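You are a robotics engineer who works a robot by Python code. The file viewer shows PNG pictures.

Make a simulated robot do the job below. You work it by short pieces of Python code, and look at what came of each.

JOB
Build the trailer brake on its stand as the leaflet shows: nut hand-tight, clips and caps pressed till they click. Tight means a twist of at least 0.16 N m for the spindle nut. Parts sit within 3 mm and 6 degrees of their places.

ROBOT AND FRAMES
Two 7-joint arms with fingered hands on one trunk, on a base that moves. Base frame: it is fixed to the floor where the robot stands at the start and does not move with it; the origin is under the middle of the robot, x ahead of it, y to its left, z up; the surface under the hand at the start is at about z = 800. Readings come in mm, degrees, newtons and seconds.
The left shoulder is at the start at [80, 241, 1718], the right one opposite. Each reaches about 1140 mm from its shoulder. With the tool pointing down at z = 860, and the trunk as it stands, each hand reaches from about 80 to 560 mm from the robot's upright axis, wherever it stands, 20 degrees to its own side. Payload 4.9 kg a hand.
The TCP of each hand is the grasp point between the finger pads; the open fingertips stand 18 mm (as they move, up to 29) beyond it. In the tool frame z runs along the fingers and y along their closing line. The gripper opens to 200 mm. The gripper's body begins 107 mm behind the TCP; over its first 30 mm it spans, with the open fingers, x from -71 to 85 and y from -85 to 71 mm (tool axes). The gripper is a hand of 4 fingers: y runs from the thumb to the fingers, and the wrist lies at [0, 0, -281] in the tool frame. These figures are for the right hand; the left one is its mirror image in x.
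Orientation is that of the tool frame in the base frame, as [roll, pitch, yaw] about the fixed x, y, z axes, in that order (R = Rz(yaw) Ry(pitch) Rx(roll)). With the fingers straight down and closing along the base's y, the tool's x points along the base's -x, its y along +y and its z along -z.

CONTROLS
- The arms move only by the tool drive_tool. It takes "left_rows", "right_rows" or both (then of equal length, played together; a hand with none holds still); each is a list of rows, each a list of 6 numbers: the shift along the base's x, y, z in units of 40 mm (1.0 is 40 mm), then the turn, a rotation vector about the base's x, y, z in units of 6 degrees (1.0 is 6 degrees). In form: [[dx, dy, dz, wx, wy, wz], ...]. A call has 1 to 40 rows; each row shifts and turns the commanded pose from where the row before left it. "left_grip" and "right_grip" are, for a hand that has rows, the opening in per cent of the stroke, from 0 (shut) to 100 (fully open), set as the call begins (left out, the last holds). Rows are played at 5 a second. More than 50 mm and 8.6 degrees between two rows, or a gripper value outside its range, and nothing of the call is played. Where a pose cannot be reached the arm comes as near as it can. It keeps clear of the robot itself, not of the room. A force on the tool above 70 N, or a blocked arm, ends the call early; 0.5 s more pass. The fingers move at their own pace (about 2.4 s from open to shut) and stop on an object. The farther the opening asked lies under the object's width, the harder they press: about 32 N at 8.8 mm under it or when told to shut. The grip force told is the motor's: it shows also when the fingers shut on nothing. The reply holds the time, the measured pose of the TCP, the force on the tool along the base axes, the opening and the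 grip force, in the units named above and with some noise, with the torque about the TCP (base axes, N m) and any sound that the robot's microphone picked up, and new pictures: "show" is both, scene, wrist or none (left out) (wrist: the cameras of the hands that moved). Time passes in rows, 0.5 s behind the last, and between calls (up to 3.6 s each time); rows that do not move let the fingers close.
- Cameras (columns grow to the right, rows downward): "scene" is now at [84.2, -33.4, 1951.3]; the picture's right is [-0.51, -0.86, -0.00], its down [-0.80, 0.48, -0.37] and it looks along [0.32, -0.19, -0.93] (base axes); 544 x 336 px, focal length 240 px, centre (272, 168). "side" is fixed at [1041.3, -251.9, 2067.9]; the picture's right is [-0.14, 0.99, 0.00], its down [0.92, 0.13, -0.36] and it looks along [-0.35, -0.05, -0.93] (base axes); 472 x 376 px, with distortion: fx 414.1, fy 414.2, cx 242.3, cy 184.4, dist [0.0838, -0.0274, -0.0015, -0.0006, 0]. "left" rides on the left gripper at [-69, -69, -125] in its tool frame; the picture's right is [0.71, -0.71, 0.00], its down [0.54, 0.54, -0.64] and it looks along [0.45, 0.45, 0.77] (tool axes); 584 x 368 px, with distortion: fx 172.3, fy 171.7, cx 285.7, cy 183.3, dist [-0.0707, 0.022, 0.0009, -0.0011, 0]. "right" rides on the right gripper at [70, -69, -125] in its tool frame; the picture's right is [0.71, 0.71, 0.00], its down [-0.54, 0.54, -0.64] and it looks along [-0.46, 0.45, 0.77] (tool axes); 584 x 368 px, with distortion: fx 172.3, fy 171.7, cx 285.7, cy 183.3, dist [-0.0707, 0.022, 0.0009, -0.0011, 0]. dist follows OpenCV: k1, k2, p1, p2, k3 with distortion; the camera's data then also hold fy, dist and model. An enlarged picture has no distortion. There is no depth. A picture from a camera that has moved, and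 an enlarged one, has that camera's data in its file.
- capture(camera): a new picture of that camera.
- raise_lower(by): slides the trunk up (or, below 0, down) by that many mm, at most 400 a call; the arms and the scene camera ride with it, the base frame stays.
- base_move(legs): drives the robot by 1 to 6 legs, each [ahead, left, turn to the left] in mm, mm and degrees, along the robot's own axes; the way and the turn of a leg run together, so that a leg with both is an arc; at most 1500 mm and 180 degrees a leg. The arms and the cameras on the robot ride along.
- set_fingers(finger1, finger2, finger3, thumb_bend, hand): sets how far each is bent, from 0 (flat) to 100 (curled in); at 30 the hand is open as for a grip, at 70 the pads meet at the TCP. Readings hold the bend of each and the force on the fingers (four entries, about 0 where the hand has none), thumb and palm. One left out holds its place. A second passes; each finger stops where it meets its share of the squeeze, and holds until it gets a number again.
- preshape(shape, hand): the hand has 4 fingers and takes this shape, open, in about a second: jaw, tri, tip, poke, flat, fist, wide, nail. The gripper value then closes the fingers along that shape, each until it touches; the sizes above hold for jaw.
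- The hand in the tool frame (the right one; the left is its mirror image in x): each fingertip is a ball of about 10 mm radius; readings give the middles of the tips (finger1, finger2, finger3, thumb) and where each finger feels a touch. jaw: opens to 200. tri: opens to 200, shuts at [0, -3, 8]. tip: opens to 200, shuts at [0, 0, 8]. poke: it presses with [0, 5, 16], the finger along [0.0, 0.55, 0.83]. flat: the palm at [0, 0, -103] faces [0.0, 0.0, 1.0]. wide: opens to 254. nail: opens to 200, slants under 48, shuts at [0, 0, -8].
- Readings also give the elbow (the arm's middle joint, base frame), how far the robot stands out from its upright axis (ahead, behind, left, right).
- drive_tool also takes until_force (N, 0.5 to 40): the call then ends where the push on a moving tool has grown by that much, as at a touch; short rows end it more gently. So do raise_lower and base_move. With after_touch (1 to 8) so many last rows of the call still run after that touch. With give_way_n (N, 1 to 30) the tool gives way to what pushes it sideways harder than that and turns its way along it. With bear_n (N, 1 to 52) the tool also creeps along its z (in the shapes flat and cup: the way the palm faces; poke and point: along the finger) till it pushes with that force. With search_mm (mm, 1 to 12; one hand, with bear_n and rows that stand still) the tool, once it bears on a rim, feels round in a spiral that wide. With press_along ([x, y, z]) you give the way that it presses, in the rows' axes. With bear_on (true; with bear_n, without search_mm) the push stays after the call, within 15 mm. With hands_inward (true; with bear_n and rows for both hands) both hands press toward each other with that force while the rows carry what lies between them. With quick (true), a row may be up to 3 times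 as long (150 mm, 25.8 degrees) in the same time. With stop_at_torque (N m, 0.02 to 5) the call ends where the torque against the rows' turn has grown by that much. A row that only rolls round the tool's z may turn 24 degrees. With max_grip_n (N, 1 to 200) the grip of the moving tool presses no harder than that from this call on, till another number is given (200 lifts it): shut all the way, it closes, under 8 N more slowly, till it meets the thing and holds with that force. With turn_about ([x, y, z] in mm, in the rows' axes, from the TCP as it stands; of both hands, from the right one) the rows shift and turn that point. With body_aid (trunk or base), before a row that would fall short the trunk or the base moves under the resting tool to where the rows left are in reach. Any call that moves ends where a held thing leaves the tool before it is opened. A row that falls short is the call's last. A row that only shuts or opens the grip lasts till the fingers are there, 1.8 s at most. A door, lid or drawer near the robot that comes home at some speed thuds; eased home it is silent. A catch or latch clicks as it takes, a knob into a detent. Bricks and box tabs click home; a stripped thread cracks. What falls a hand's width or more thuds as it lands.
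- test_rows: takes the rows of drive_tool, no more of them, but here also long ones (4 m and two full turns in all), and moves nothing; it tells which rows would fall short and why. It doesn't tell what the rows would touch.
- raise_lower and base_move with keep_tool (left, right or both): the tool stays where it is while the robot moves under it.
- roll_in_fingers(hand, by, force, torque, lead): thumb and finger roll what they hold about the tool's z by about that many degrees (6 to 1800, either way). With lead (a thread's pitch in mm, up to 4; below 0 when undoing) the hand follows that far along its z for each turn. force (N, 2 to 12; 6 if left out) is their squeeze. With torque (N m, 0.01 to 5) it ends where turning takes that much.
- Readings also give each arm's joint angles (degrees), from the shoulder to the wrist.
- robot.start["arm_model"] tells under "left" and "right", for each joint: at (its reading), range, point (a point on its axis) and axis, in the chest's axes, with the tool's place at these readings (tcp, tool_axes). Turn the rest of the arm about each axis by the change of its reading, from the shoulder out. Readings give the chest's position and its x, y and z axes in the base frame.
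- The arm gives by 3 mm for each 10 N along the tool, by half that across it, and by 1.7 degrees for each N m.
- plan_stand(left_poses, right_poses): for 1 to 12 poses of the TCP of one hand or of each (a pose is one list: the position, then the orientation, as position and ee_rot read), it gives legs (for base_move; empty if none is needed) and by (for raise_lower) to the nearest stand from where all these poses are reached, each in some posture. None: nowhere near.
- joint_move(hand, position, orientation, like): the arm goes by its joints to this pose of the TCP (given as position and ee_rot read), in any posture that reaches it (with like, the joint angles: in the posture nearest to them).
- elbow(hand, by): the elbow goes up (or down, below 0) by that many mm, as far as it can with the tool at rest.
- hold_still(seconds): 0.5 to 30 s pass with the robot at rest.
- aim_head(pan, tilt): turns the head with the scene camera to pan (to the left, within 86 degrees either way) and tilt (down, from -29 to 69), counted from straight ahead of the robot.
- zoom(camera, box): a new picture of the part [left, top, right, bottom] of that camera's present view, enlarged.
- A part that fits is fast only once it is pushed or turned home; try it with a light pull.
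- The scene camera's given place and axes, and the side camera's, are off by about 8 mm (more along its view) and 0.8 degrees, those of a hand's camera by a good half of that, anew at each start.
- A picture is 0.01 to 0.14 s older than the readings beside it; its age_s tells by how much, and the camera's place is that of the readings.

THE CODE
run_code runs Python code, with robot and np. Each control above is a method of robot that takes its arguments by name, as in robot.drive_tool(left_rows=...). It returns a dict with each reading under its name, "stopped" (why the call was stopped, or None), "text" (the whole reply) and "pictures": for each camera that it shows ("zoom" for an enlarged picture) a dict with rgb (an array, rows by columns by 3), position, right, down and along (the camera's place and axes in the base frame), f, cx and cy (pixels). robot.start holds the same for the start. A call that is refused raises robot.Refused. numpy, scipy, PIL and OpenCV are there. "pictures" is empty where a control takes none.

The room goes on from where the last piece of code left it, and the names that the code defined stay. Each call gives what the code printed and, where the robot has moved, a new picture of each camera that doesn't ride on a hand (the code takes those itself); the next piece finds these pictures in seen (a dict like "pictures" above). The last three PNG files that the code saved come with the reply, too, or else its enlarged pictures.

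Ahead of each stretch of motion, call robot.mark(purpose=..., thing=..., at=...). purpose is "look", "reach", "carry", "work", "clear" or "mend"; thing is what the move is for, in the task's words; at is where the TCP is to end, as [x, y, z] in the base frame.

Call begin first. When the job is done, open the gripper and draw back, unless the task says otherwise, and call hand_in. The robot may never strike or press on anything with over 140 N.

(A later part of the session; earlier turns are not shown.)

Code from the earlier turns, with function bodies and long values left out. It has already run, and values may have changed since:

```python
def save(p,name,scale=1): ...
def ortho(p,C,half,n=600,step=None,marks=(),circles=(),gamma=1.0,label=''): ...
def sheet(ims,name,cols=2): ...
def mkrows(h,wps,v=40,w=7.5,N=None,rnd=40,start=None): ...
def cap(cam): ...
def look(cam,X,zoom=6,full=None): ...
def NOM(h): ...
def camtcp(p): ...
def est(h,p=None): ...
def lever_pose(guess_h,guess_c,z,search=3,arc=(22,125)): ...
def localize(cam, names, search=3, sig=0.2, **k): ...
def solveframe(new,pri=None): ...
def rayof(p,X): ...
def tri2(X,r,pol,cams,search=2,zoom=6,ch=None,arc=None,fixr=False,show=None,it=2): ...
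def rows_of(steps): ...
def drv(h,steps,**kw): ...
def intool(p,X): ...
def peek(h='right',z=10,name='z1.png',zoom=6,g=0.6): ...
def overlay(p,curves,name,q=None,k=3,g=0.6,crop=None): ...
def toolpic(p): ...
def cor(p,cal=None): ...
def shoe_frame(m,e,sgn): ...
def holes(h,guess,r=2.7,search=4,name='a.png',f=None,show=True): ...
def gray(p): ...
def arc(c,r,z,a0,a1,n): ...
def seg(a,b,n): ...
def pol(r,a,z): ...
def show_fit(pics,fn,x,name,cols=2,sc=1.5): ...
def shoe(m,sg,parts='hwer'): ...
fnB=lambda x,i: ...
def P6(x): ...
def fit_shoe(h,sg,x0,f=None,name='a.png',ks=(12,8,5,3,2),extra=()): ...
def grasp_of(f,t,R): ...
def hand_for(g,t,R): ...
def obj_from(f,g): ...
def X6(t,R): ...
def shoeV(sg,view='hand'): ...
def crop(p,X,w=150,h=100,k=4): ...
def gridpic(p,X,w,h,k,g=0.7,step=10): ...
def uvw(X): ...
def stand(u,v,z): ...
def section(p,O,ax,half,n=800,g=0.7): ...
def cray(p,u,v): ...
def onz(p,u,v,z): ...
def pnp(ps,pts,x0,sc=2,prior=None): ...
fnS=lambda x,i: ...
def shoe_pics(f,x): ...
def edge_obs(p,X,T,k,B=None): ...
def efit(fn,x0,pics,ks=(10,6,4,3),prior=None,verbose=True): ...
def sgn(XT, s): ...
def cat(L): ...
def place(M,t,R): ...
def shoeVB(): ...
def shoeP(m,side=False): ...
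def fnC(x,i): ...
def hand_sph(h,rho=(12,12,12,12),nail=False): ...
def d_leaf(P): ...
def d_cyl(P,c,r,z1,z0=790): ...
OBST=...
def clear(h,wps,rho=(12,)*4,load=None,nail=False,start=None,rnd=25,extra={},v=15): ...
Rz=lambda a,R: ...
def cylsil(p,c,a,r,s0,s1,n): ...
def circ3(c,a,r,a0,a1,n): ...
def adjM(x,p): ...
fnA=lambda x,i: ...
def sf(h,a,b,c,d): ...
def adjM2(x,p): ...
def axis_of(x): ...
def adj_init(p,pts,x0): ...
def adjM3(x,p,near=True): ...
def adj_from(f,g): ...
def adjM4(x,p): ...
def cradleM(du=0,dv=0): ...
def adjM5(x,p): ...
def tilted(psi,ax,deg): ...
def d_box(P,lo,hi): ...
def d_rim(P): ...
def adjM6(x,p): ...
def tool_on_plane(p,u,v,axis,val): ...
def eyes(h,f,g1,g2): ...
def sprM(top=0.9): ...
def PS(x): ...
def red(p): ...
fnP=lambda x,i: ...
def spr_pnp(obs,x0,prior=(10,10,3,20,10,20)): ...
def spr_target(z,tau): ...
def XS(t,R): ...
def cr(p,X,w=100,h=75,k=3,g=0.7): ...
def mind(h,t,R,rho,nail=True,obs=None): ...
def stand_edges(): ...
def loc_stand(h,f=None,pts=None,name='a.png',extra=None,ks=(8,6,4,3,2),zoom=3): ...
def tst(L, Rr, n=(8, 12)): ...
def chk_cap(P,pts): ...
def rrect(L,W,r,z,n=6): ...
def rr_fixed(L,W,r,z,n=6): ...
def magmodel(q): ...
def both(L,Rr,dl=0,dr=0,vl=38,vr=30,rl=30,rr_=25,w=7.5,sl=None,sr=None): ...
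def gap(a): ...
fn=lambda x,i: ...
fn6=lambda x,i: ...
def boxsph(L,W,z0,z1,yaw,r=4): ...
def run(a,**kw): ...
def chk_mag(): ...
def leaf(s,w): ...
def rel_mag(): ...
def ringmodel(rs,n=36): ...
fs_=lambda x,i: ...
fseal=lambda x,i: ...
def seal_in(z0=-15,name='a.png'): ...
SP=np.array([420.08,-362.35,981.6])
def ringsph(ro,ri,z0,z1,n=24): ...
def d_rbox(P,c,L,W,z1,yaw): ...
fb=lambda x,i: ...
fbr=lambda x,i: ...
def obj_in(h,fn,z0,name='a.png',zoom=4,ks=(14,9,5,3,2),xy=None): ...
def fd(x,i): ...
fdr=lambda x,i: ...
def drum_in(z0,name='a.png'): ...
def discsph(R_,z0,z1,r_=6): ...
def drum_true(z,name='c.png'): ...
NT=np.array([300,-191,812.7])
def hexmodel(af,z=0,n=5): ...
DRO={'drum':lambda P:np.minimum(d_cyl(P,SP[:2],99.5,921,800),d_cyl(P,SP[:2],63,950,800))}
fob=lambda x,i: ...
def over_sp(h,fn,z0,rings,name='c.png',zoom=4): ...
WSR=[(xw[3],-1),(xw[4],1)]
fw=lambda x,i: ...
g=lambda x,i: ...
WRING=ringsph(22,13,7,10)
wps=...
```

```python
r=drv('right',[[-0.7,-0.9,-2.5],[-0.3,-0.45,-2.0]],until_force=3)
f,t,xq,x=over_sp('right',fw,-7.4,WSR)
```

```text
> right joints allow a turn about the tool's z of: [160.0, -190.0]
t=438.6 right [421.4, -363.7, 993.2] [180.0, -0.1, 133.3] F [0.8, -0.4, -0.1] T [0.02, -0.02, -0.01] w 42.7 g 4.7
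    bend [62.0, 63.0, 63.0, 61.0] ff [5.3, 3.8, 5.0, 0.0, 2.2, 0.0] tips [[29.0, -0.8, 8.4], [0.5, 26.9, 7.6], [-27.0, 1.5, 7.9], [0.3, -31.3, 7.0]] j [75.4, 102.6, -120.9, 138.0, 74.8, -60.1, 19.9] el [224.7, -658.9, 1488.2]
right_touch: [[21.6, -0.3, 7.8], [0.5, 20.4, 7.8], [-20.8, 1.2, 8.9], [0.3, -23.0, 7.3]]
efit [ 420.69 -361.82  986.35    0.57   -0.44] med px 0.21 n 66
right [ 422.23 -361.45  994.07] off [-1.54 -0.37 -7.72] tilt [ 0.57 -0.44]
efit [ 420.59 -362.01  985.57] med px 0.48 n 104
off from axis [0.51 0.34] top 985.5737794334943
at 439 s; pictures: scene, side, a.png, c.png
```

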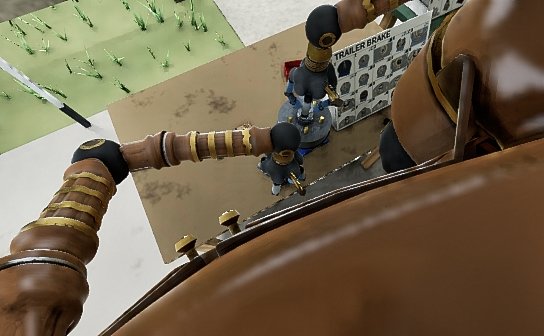

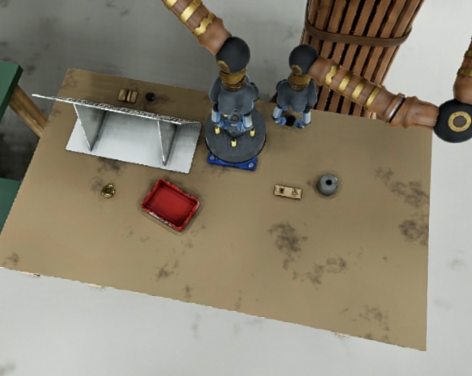

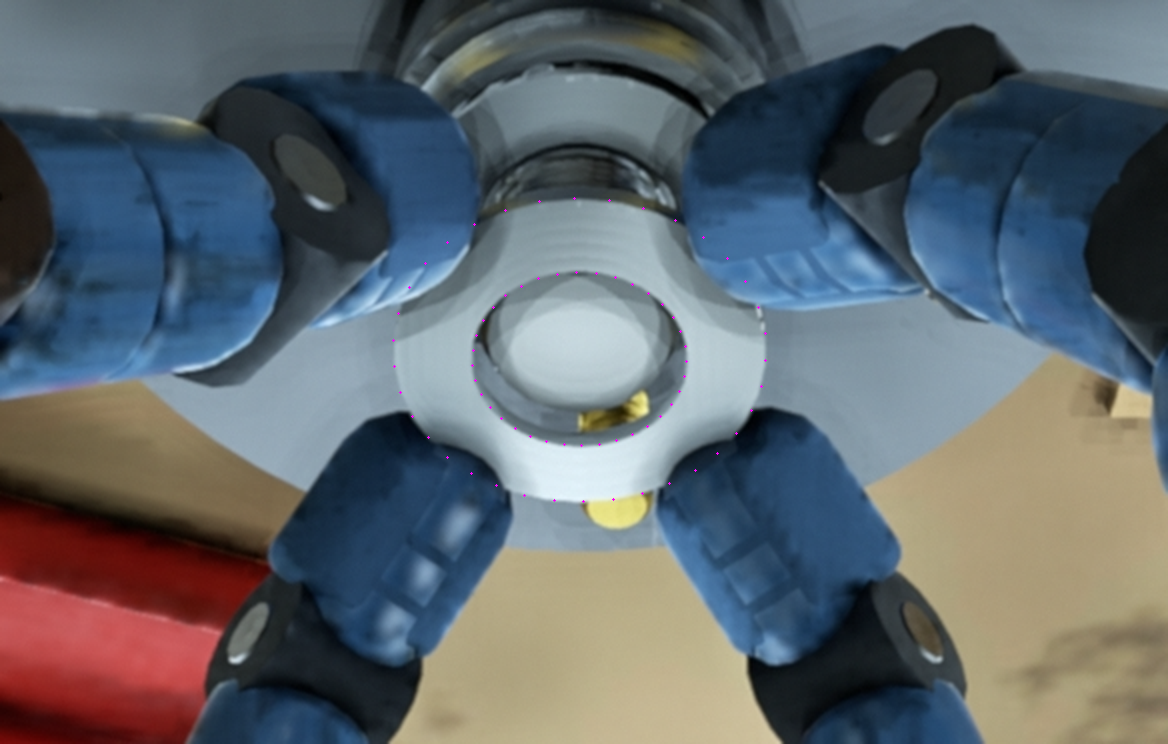

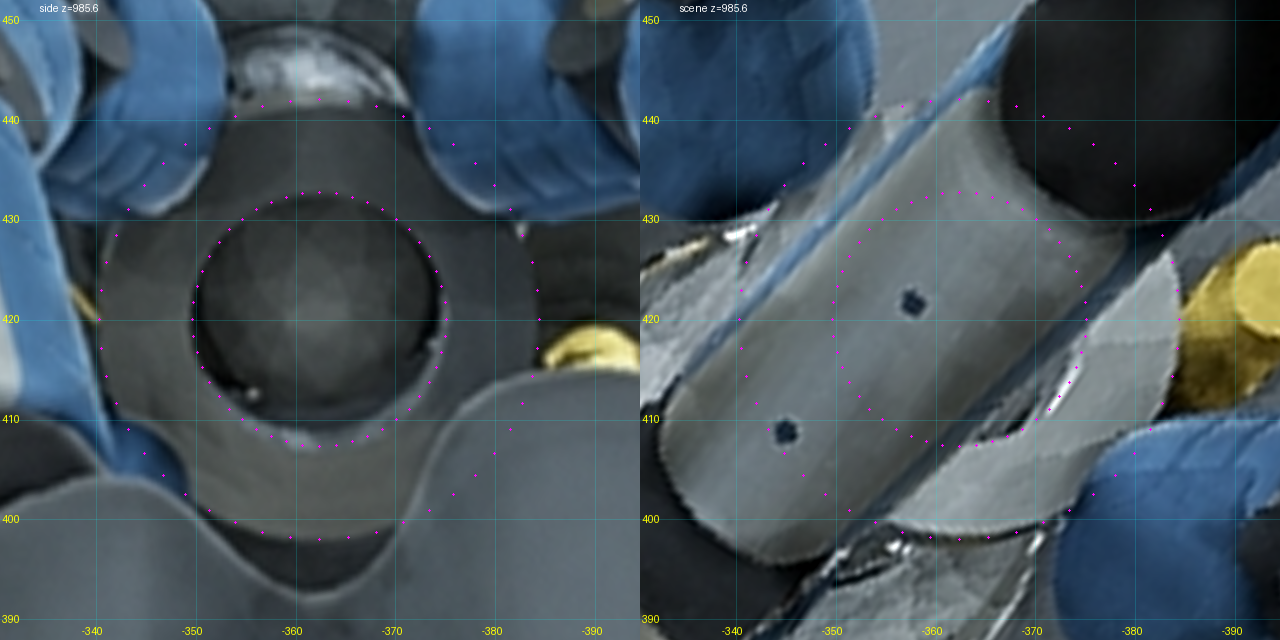

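```python
r=drv('right',[[-0.35,-0.3,-1.0],[0,0,-1.5],[0,0,-1.5],[0,0,-2],[0,0,-2.5],[0,0,-3],[0,0,-3],[0,0,-3],[0,0,-2],[0,0,-1.5],[0,0,-1.5]],until_force=3)
f,t,xq,x=over_sp('right',fw,-7.4,WSR)
```

```text
STOPPED: stopped in row 10 (right hand): the force on the tool changed by as much as was asked; the commanded pose now lies on the row's line, as far along as the tool got
  > right joints allow a turn about the tool's z of: [180.0, -190.0]
  > stopped in row 10 (right hand): the force on the tool changed by as much as was asked; the commanded pose now lies on the row's line, as far along as the tool got
t=441.2 right [422.7, -362.5, 973.9] [179.9, -0.1, 133.2] F [-0.4, 3.5, -0.2] T [0.01, 0.0, 0.0] w 42.2 g 5.3
    bend [62.0, 63.0, 63.0, 61.0] ff [5.4, 4.5, 4.3, 0.1, 2.2, 0.0] tips [[29.4, -1.0, 7.5], [0.5, 26.9, 7.6], [-26.9, -1.1, 8.4], [0.3, -31.3, 7.0]] j [75.0, 100.4, -123.0, 136.8, 72.1, -60.0, 20.3] el [227.0, -662.7, 1471.3]
right_touch: [[22.1, -0.4, 7.9], [-0.3, 20.1, 8.5], [-20.6, 0.3, 8.3], [0.0, -23.0, 7.9]]
efit [ 420.99 -362.62  964.74    4.47   -7.66] med px 0.61 n 51
right [ 421.72 -362.31  973.3 ] off [-0.74 -0.31 -8.56] tilt [ 4.47 -7.66]
efit [ 420.71 -361.77  961.14] med px 0.74 n 82
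off from axis [0.63 0.58] top 961.1435949326926
at 441 s; pictures: scene, side, a.png, c.png
```

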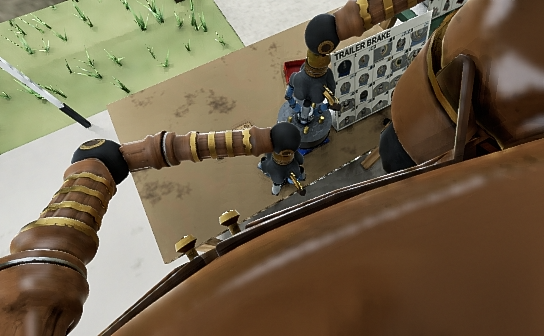

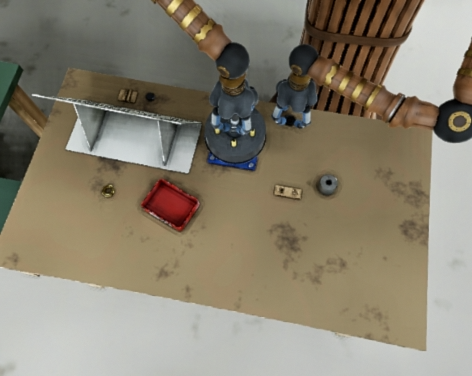

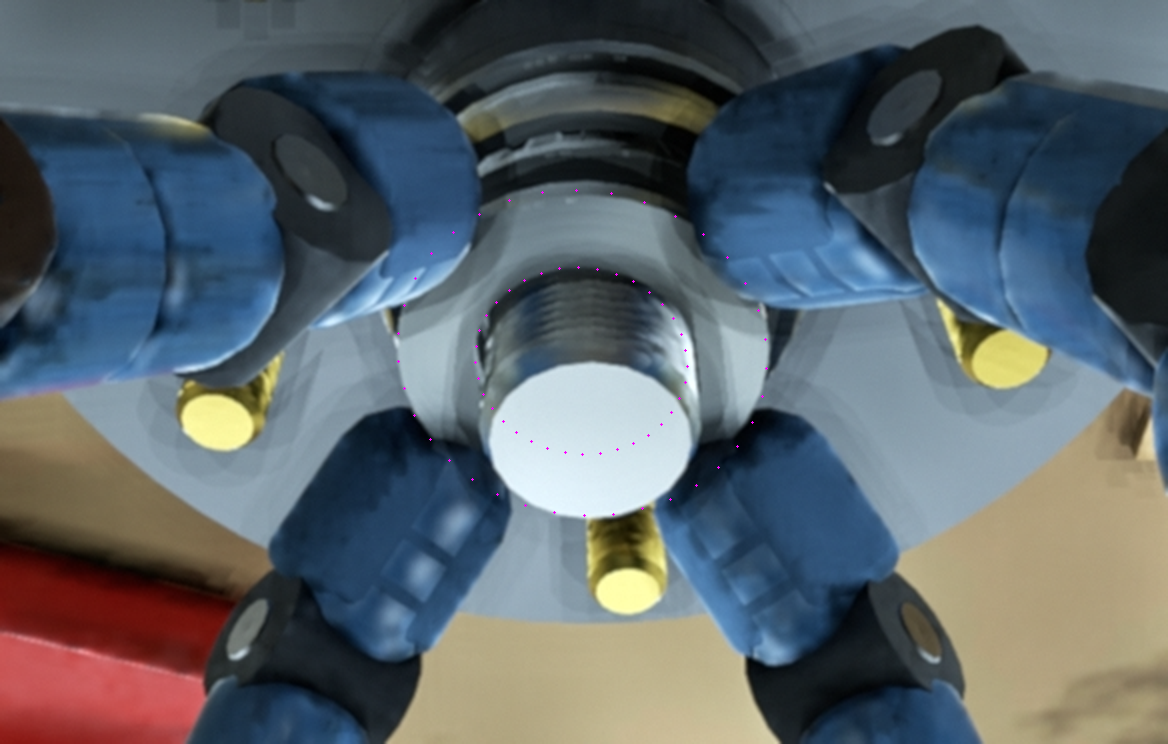

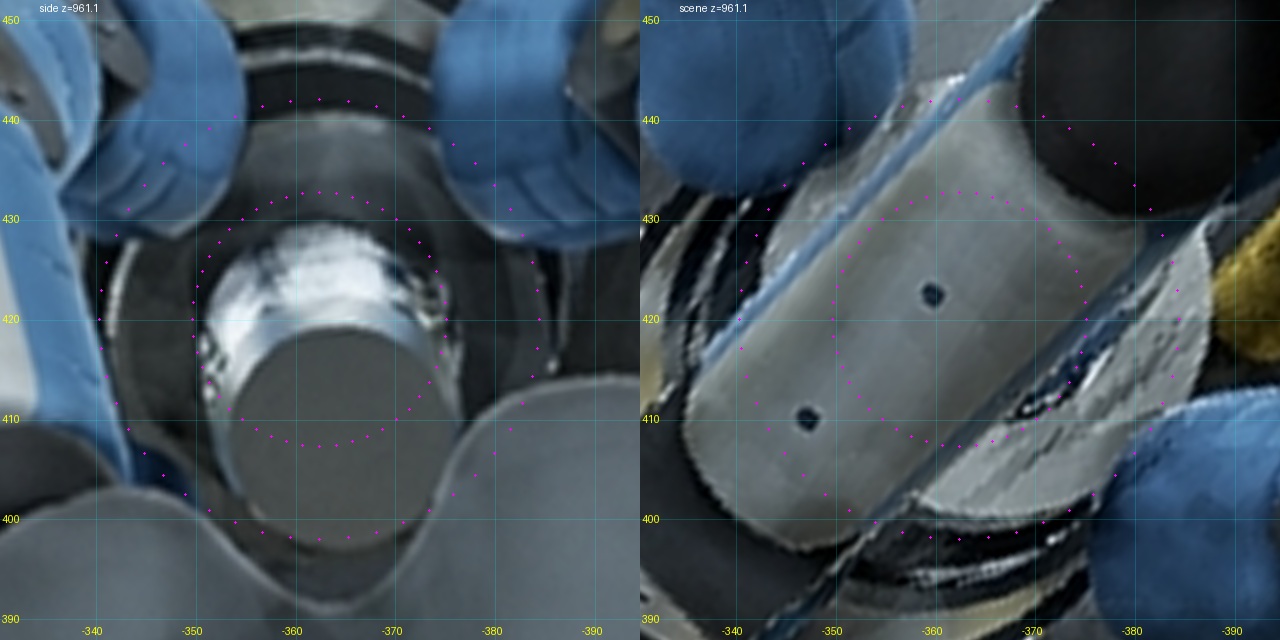

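```python
b=look('side',[650,-780,806],6)
b2=look('side',[600,-720,801],2)
sheet([ortho(b,[650,-780,801],45,700),ortho(b2,[600,-720,801],220,700)],'c.png')
save(b,'b.png',2)
print(OBST.keys())
```

```text
dict_keys(['leaf', 'spindle', 'shoes', 'pins'])
at 441 s; pictures: c.png, b.png
```

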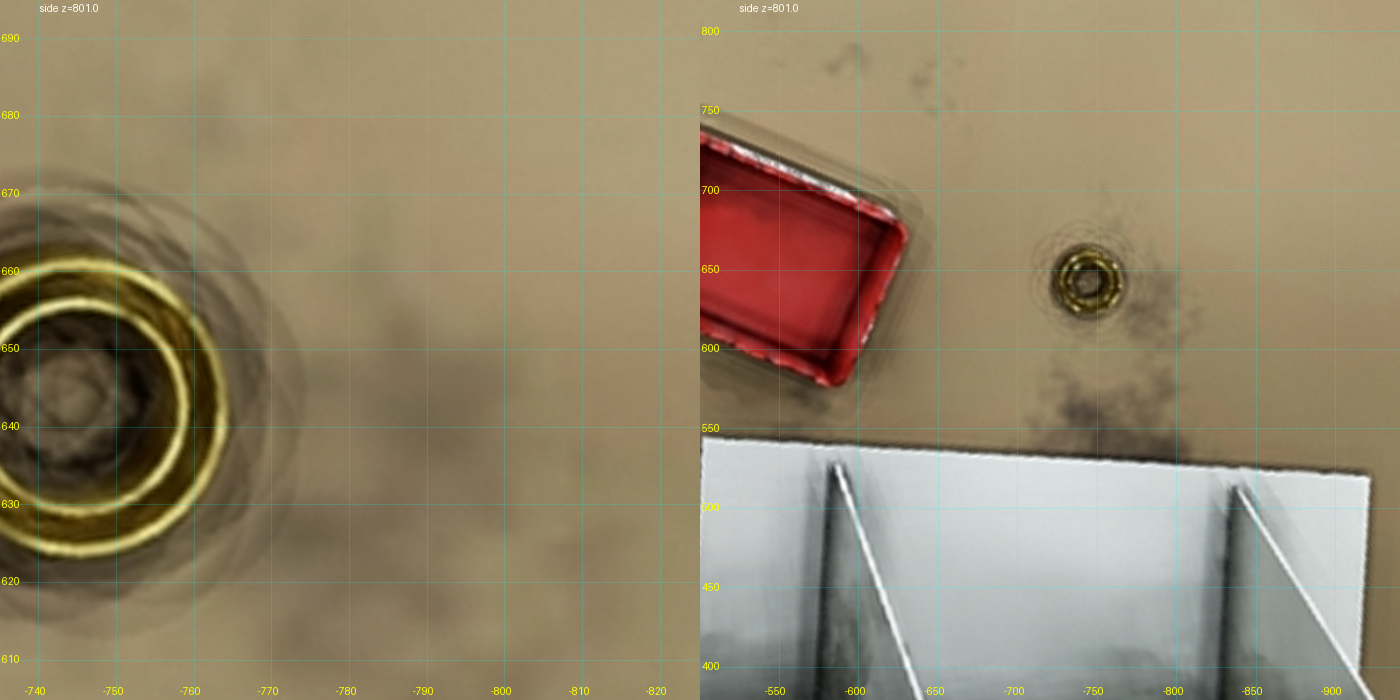

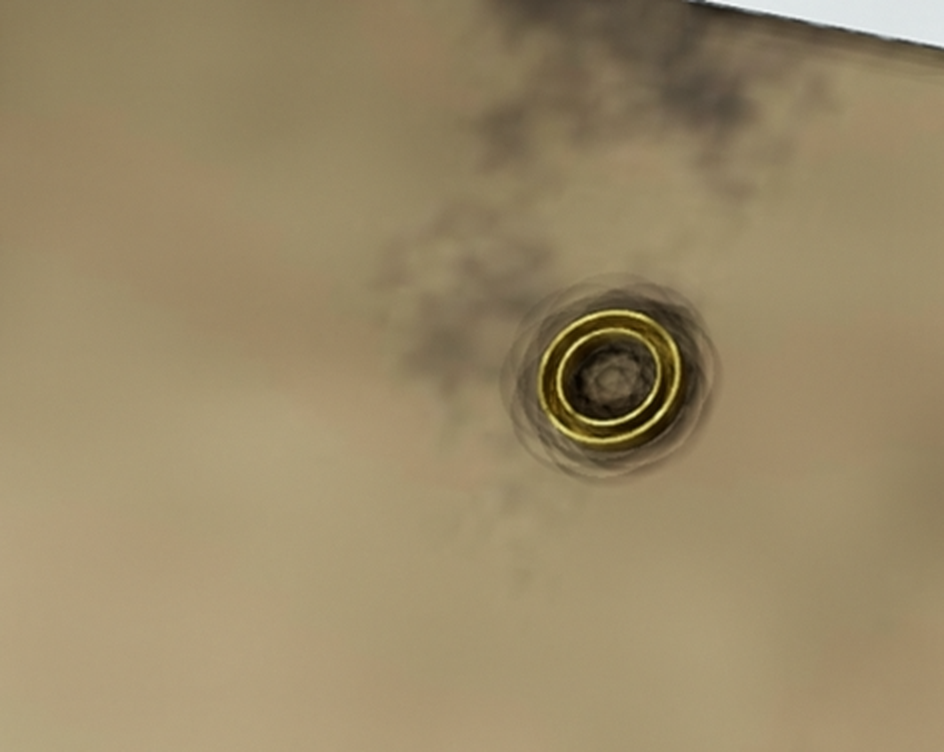

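```python
b=look('side',[643,-745,804],6)
sheet([ortho(b,[643,-745,801],28,900)],'c.png',1)
fl=cap('left'); t,R=camtcp(fl); print(t,R.as_euler('xyz',degrees=True))
p=look('left',NT,4,fl); save(p,'b.png',2)
```

```text
[ 299.17 -190.37  849.53] [179.9   -0.09  42.11]
at 441 s; pictures: c.png, b.png
```

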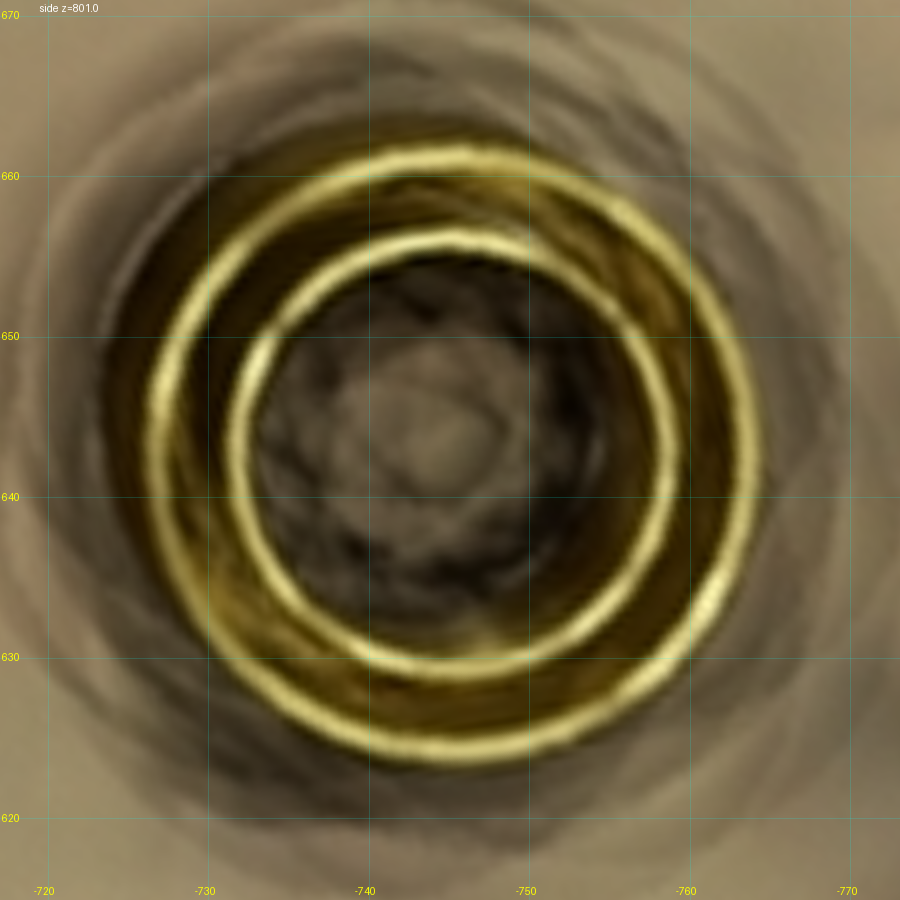

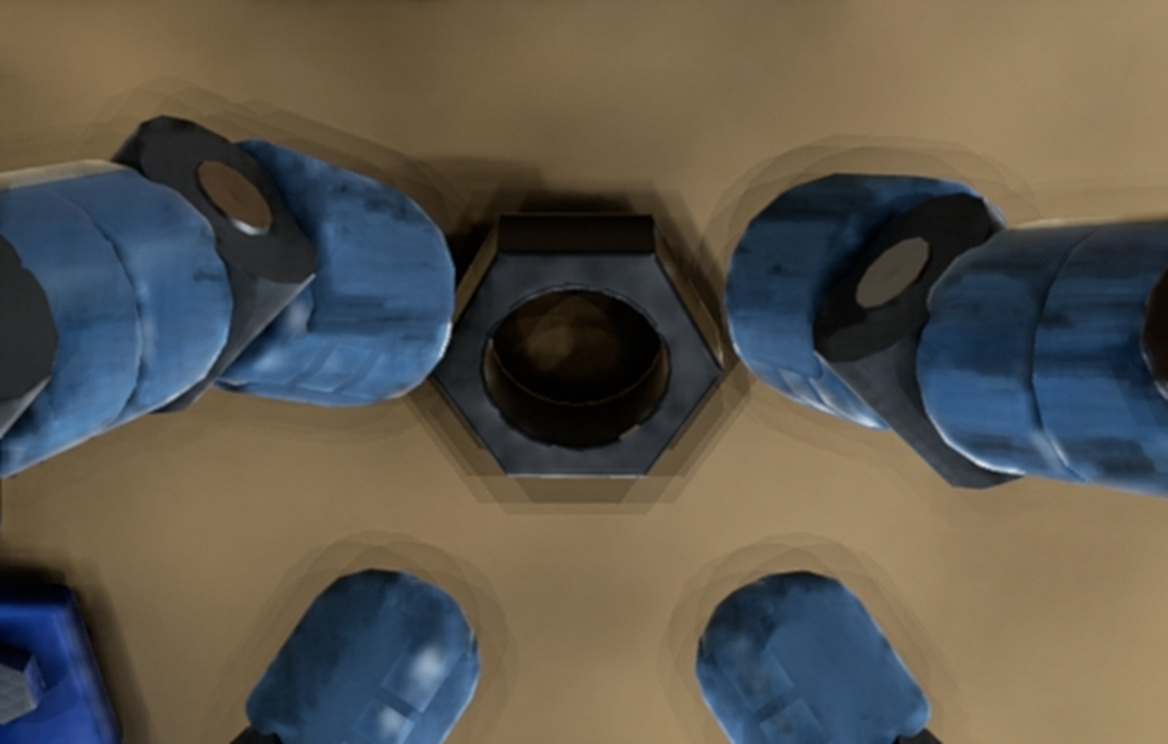

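```python
RT=np.array([645.4,-742.2,808.7])
def nutM(af=35.5,h=11.7,ri=13):
    return cat(hexmodel(af)+[arc([0,0],ri,0,0,350,30)])
NM=nutM()
fnut=lambda x,i:place(NM,*P6(list(x[:3])+[0,0,x[3]]))
x=efit(fnut,[300,-191,812.5,-3],[p],ks=(12,8,4,2),prior=[4,4,1,5]); show_fit([p],fnut,x,'a.png',cols=1,sc=2)
print(x[:3]-t)
wps=[((421.5,-362,1025),133),((560,-400,1030),133),((680,-520,1010),133),((675,-740,930),133),((RT[0],RT[1],850),133)]
clear('right',wps,rho=(36,)*4,extra=DRO,rnd=40)
rows=mkrows('right',wps+[((RT[0],RT[1],801),133)],38,7.5,rnd=40,start=est('right')); print(len(rows)); print(robot.test_rows(right_rows=rows)['text'])
```

```text
efit [ 299.88 -192.08  811.44   -2.28] med px 0.36 n 64
[  0.71  -1.7  -38.09]
('hand', 'leaf') 21.5 tcp [ 585. -425. 1026.] pt [  0. -74. -50.]
('hand', 'spindle') 10.5 tcp [ 422. -362.  974.] pt [  0. -36.   8.]
('hand', 'shoes') 66.7 tcp [ 422. -362.  974.] pt [-36.   0.   8.]
('hand', 'pins') 68.1 tcp [ 422. -362.  974.] pt [-36.   0.   8.]
('hand', 'drum') 4.5 tcp [ 422. -362.  974.] pt [-36.   0.   8.]
21
every row is in reach
right fingertips at the last pose, as now bent (base frame): [[625.0, -722.0, 794.0], [665.0, -726.0, 794.0], [665.0, -764.0, 794.0], [623.0, -765.0, 795.0]]
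at 441 s; pictures: scene, side, a.png
```

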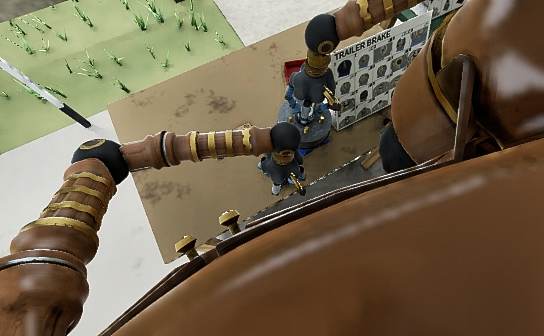

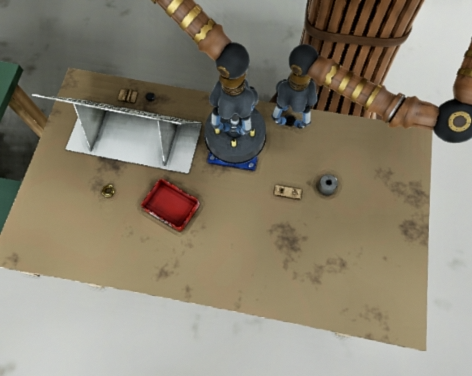

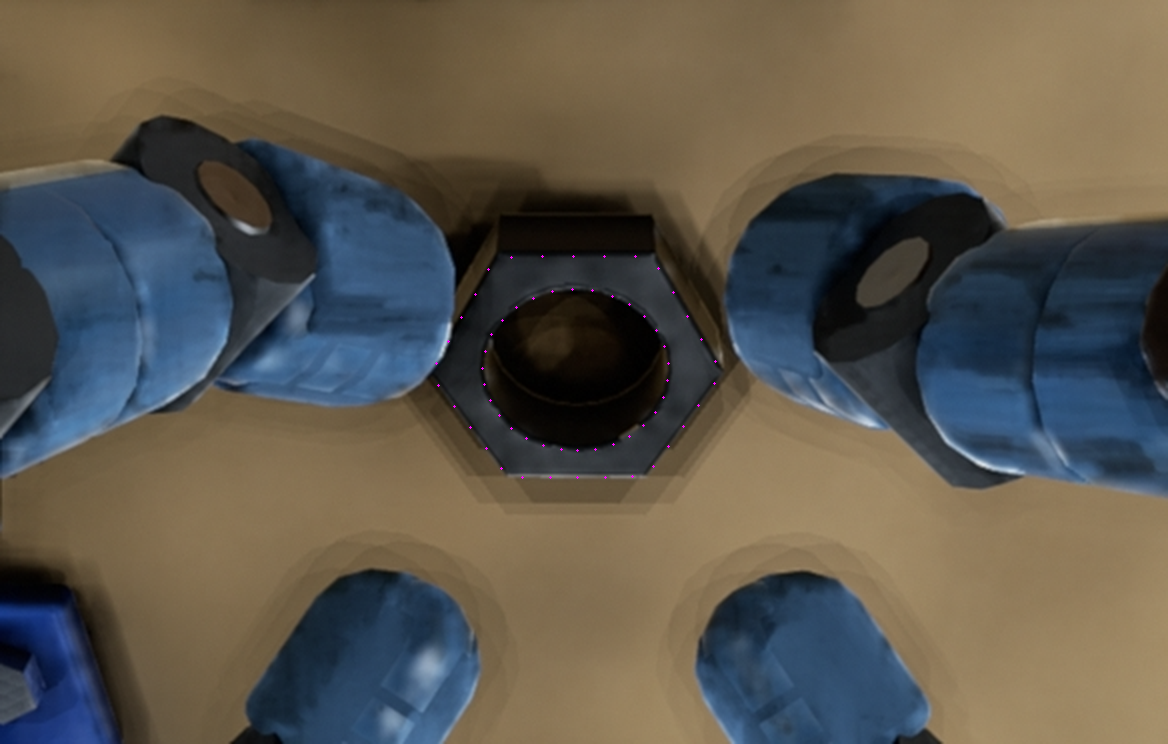

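```python
robot.mark(purpose='clear',thing='washer',at=[422,-362,973])
r=run(dict(right_rows=rows_of([[-0.3,0.6,-0.5],[0,0,0],[0,0,0],[0,0,0],[0,0,0]]),left_rows=rows_of([[0.2,-0.5,-5],[0.3,-0.7,-9],[0.2,-0.5,-8],[0,0,-4.5],[0,0,-1.5]])),right_grip=27,max_grip_n=200)
pr=look('right',[SP[0],SP[1],958],4); save(pr,'b.png',2)
fl=cap('left'); t,R=camtcp(fl); p=look('left',NT,4,fl)
x=efit(fnut,[300,-192,811.5,-2.3],[p],ks=(12,8,4,2),prior=[4,4,1,5]); show_fit([p],fnut,x,'a.png',cols=1,sc=2); print(t,x[:3]-t)
```

```text
> left joints allow a turn about the tool's z of: [260.0, -140.0]
  > right joints allow a turn about the tool's z of: [180.0, -190.0]
t=442.6 left [301.6, -193.1, 823.0] [-180.0, -0.1, 42.1] F [0.1, -0.5, 0.5] T [0.0, 0.05, 0.03] w 52.1 g 0.1
    bend [60.0, 60.0, 60.0, 60.0] ff [0.0, 0.0, 0.1, 0.0, 0.0, 0.1] tips [[-35.7, -0.4, 7.6], [0.2, 34.5, 7.5], [36.5, 0.4, 8.5], [0.0, -36.1, 8.5]] j [-0.7, 55.0, -106.2, 107.6, 51.8, -87.5, 66.4] el [439.2, 196.0, 1144.4]
t=442.6 right [422.8, -364.6, 974.0] [180.0, -0.1, 133.2] F [-0.6, -0.4, 0.3] T [-0.01, 0.01, -0.02] w 53.6 g 0.0
    bend [59.0, 59.0, 59.0, 59.0] ff [0.0, 0.0, 0.1, 0.1, 0.0, 0.0] tips [[37.2, -0.6, 9.2], [-0.2, 36.4, 7.3], [-37.4, -0.3, 8.1], [0.5, -36.1, 7.6]] j [75.0, 100.5, -122.9, 136.8, 72.1, -60.0, 20.3] el [228.4, -662.6, 1472.9]
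efit [ 300.55 -193.57  811.31   -2.25] med px 0.32 n 64
[ 301.21 -194.66  821.21] [-0.67  1.09 -9.9 ]
at 443 s; pictures: scene, side, b.png, a.png
```

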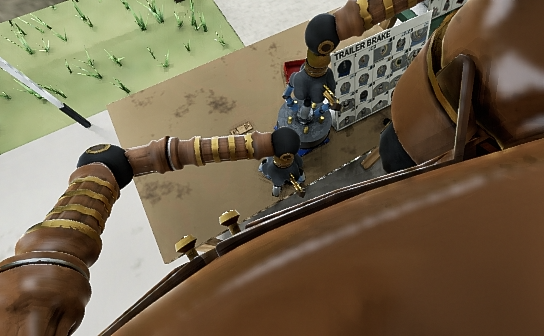

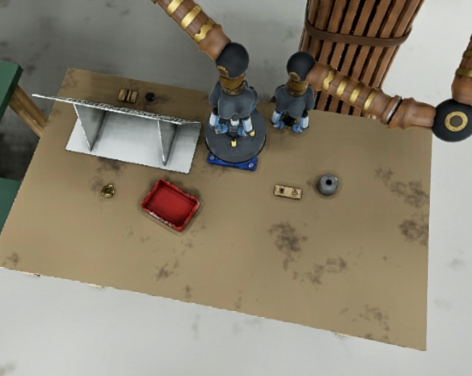

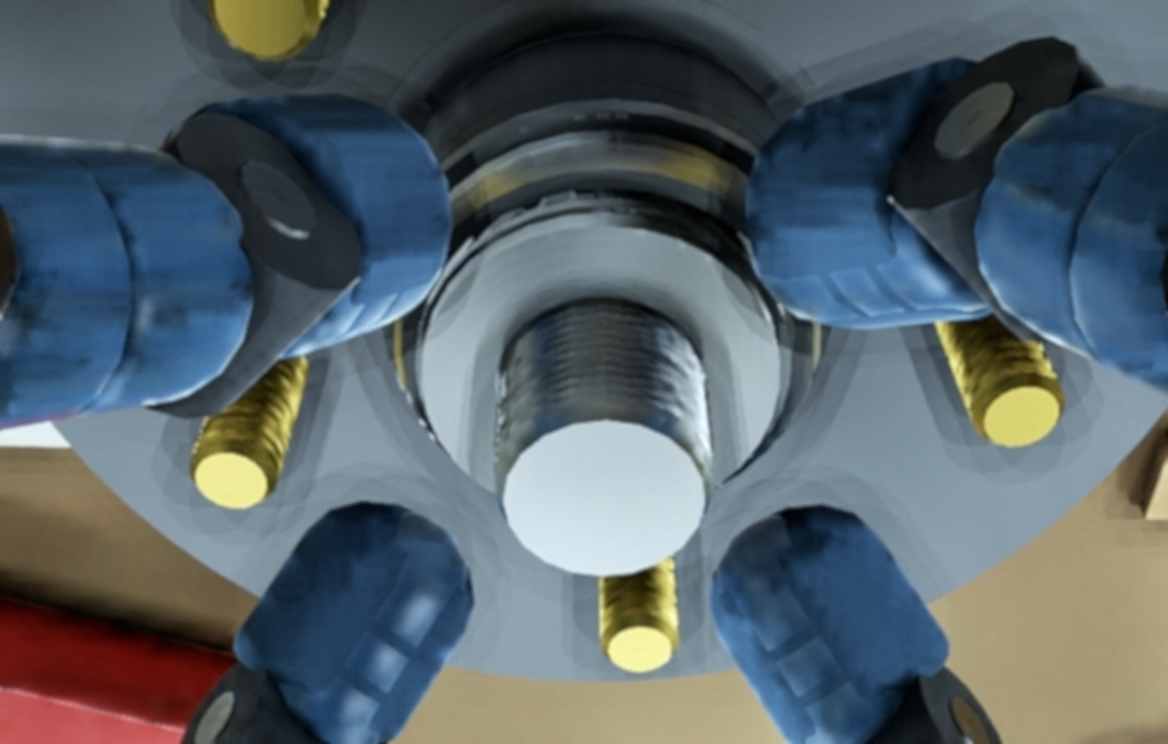

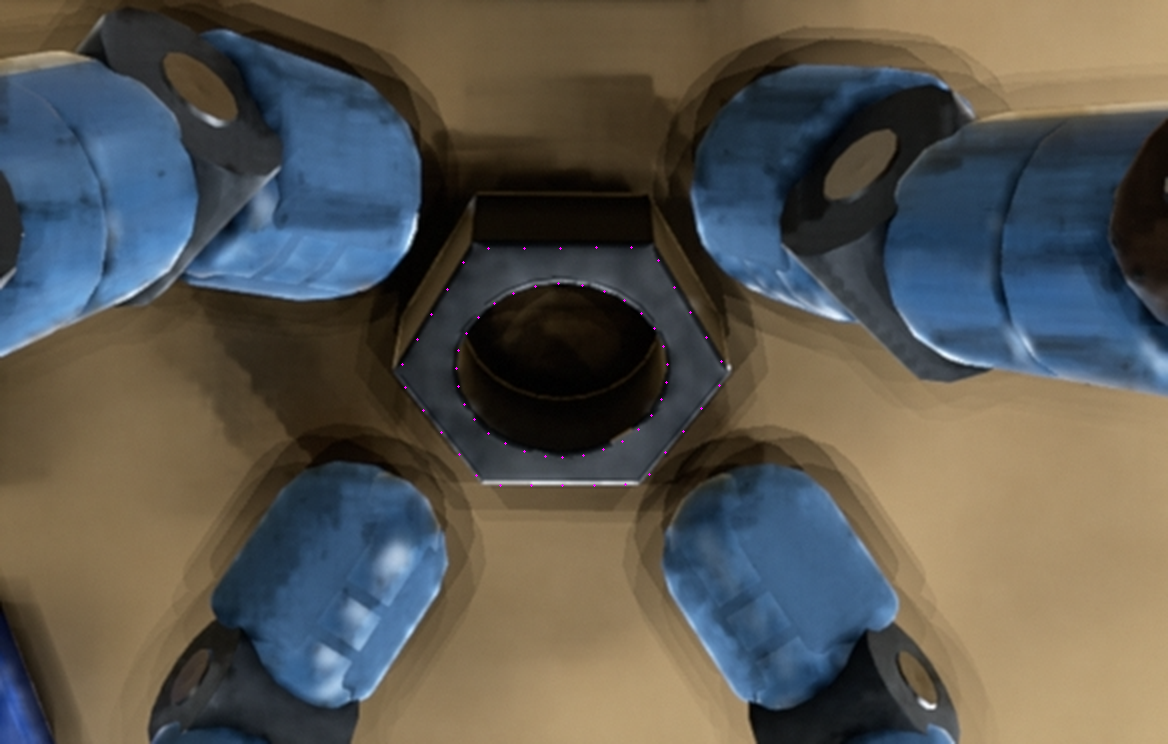

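```python
robot.mark(purpose='reach',thing='spindle nut',at=[300.5,-193.5,819.5])
r=drv('left',[[-0.6,1.0,-1.0],[0,0,-0.5],[0,0,0],[0,0,0]],bear_n=2.5)
r=drv('left',[[0,0,0]]*5,left_grip=0,max_grip_n=7,bear_n=2.5)
fnut5=lambda x,i:place(NM,*P6([x[0],x[1],x[2],x[4],x[5],x[3]]))
def nut_in(yaw,z0=-8,name='a.png'):
    fl=cap('left'); t,R=camtcp(fl); c0=[t[0],t[1],t[2]+z0]; p=look('left',c0,4,fl)
    x=efit(fnut5,c0+[yaw,0,0],[p],ks=(14,8,4,2),prior=[4,4,3,8,3,3]); show_fit([p],fnut5,x,name,cols=1,sc=2); print(t,'off',x[:3]-t,'yaw',x[3],'tilt',x[4:]); return t,x
t,x=nut_in(-2.3)
```

```text
> left joints allow a turn about the tool's z of: [260.0, -140.0]
t=443.5 left [302.0, -192.5, 820.3] [-179.9, -0.1, 42.1] F [-0.4, 0.3, 3.6] T [0.12, 0.04, -0.04] w 52.3 g 0.2
    bend [60.0, 60.0, 60.0, 60.0] ff [0.0, 0.0, 0.4, 0.1, 2.8, 0.0] tips [[-35.7, -0.4, 7.6], [0.2, 34.5, 7.5], [35.6, 0.9, 7.3], [0.0, -36.1, 8.5]] j [-0.7, 54.8, -106.4, 107.3, 51.7, -87.4, 66.3] el [440.7, 198.3, 1145.0]
left_touch: [-, -, [34.5, -2.3, 18.8], [-0.7, -38.4, 19.6]]
  > left joints allow a turn about the tool's z of: [260.0, -140.0]
t=444.9 left [301.7, -192.8, 820.2] [-180.0, -0.2, 42.1] F [-0.1, 0.8, 0.6] T [0.05, 0.02, -0.03] w 33.5 g 6.7
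    bend [63.0, 63.0, 64.0, 64.0] ff [5.4, 5.6, 5.8, 0.0, 7.9, 0.0] tips [[-27.9, -0.3, 7.8], [-0.2, 26.8, 8.2], [25.0, -0.2, 7.6], [0.2, -25.7, 8.1]] j [-0.7, 54.8, -106.4, 107.4, 51.6, -87.4, 66.4] el [440.7, 198.3, 1145.0]
left_touch: [[-20.8, -2.1, 7.6], [0.8, 19.9, 8.1], [17.5, 2.0, 7.8], [-1.8, -20.1, 11.1]]
efit [ 299.79 -193.12  813.83   -2.84   -0.71    1.21] med px 0.33 n 66
[ 300.65 -192.65  818.93] off [-0.86 -0.48 -5.1 ] yaw -2.843621209562295 tilt [-0.71  1.21]
at 445 s; pictures: scene, side, a.png
```

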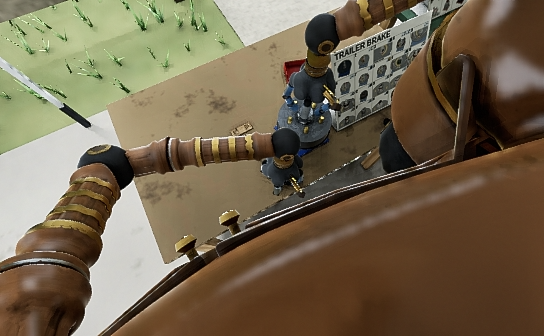

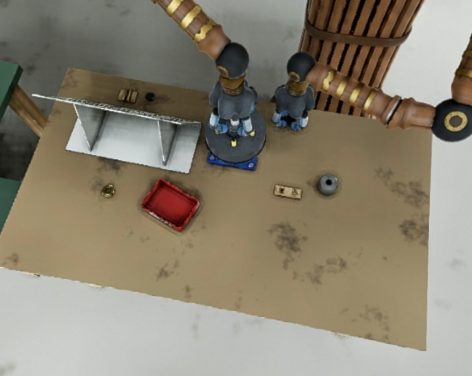

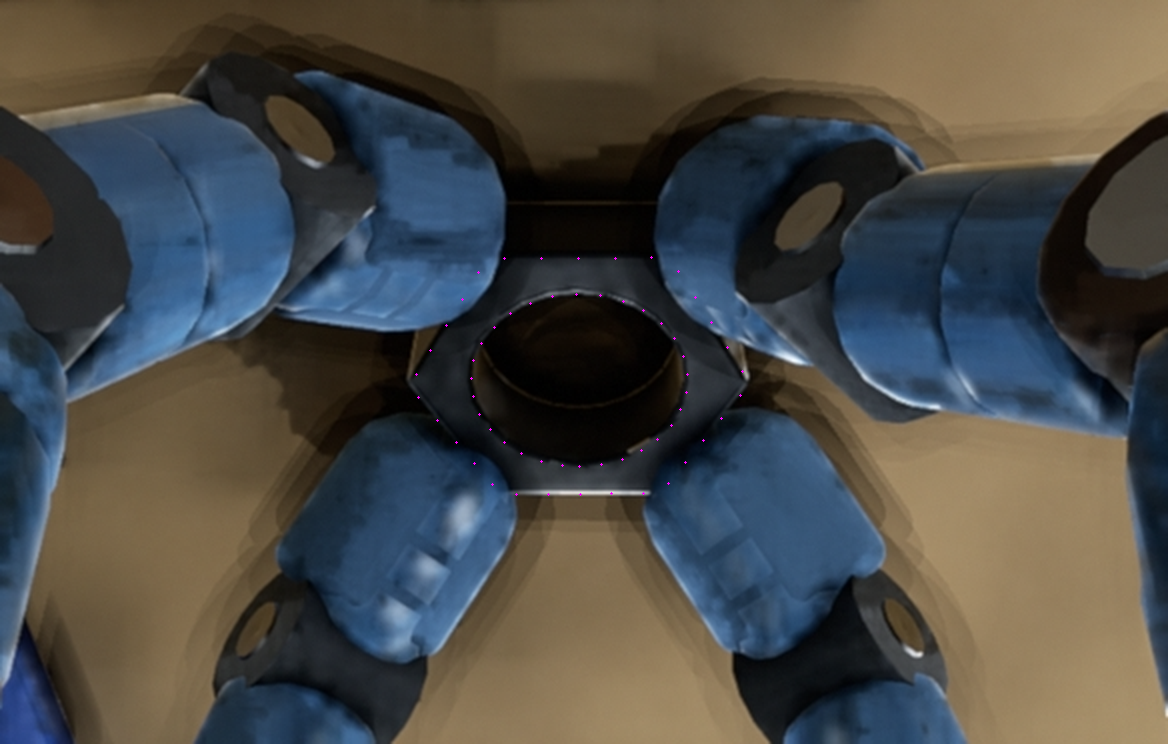

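```python
wR=[((422,-363,1030),133),((570,-385,1035),133),((690,-500,1010),133),((680,-738,935),133),((RT[0]+2,RT[1],868),133)]
clear('right',wR,rho=(37,)*4,extra=DRO,rnd=35)
sl=est('left')
wL=[((sl[0][0],sl[0][1],850),42)]
robot.mark(purpose='reach',thing='nut retainer',at=[647,-742,868])
a=both(wL,wR,dl=0,dr=0,vl=10,vr=38,rl=5,rr_=35)
r=run(a)
t,x=nut_in(-2.8,-5.5)
b=look('side',[SP[0],SP[1],958],6); c=look('scene',[SP[0],SP[1],958],6)
g=lambda x,i:place(ringmodel([(22.05,-1)]),*P6(list(x)+[0]))
T=np.array([SP[0],SP[1],958.])
sheet([ortho(p_,T,40,640,circles=[(T,22.05),(T-[0,0,4.2],26.3)]) for p_ in (b,c)],'c.png')
```

```text
('hand', 'leaf') 38.4 tcp [ 660. -741.  893.] pt [  74.  -73. -135.]
('hand', 'spindle') 10.9 tcp [ 423. -363.  974.] pt [37.  0.  8.]
('hand', 'shoes') 66.2 tcp [ 423. -363.  974.] pt [-37.   0.   8.]
('hand', 'pins') 68.0 tcp [ 423. -363.  974.] pt [-37.   0.   8.]
('hand', 'drum') 5.0 tcp [ 423. -363.  974.] pt [-37.   0.   8.]
rows 6 20
  > left joints allow a turn about the tool's z of: [260.0, -140.0]
  > right joints allow a turn about the tool's z of: [230.0, -110.0]
t=450.1 left [300.9, -190.7, 849.8] [-180.0, -0.1, 42.1] F [0.0, 0.0, -1.6] T [-0.01, 0.01, 0.0] w 34.0 g 7.1
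    bend [63.0, 63.0, 64.0, 63.0] ff [5.4, 6.4, 6.4, 0.0, 6.4, 0.1] tips [[-27.9, -0.3, 7.8], [-0.2, 26.8, 8.2], [25.0, -0.2, 7.6], [0.2, -25.7, 8.1]] j [-0.4, 56.0, -104.2, 110.7, 53.3, -90.4, 67.4] el [443.0, 197.6, 1152.6]
t=450.1 right [645.6, -742.5, 869.5] [179.9, -0.2, 132.7] F [0.2, 0.1, -0.5] T [0.03, -0.03, -0.01] w 54.0 g 0.2
    bend [59.0, 59.0, 59.0, 59.0] ff [0.0, 0.1, 0.1, 0.0, 0.0, 0.1] tips [[37.2, -0.6, 9.2], [-0.2, 36.4, 7.3], [-37.4, -0.3, 8.1], [0.3, -37.3, 8.0]] j [67.0, 82.2, -116.9, 56.4, 98.7, -63.3, -53.5] el [286.9, -630.3, 1328.5]
left_touch: [[-20.2, -1.6, 8.2], [1.8, 20.0, 7.5], [18.0, 1.6, 8.3], [-1.4, -17.9, 8.3]]
efit [ 297.75 -190.98  845.87   -2.07    0.37    3.15] med px 0.44 n 65
[ 300.01 -190.43  849.14] off [-2.26 -0.55 -3.28] yaw -2.0660257207957606 tilt [0.37 3.15]
at 450 s; pictures: scene, side, a.png, c.png
```

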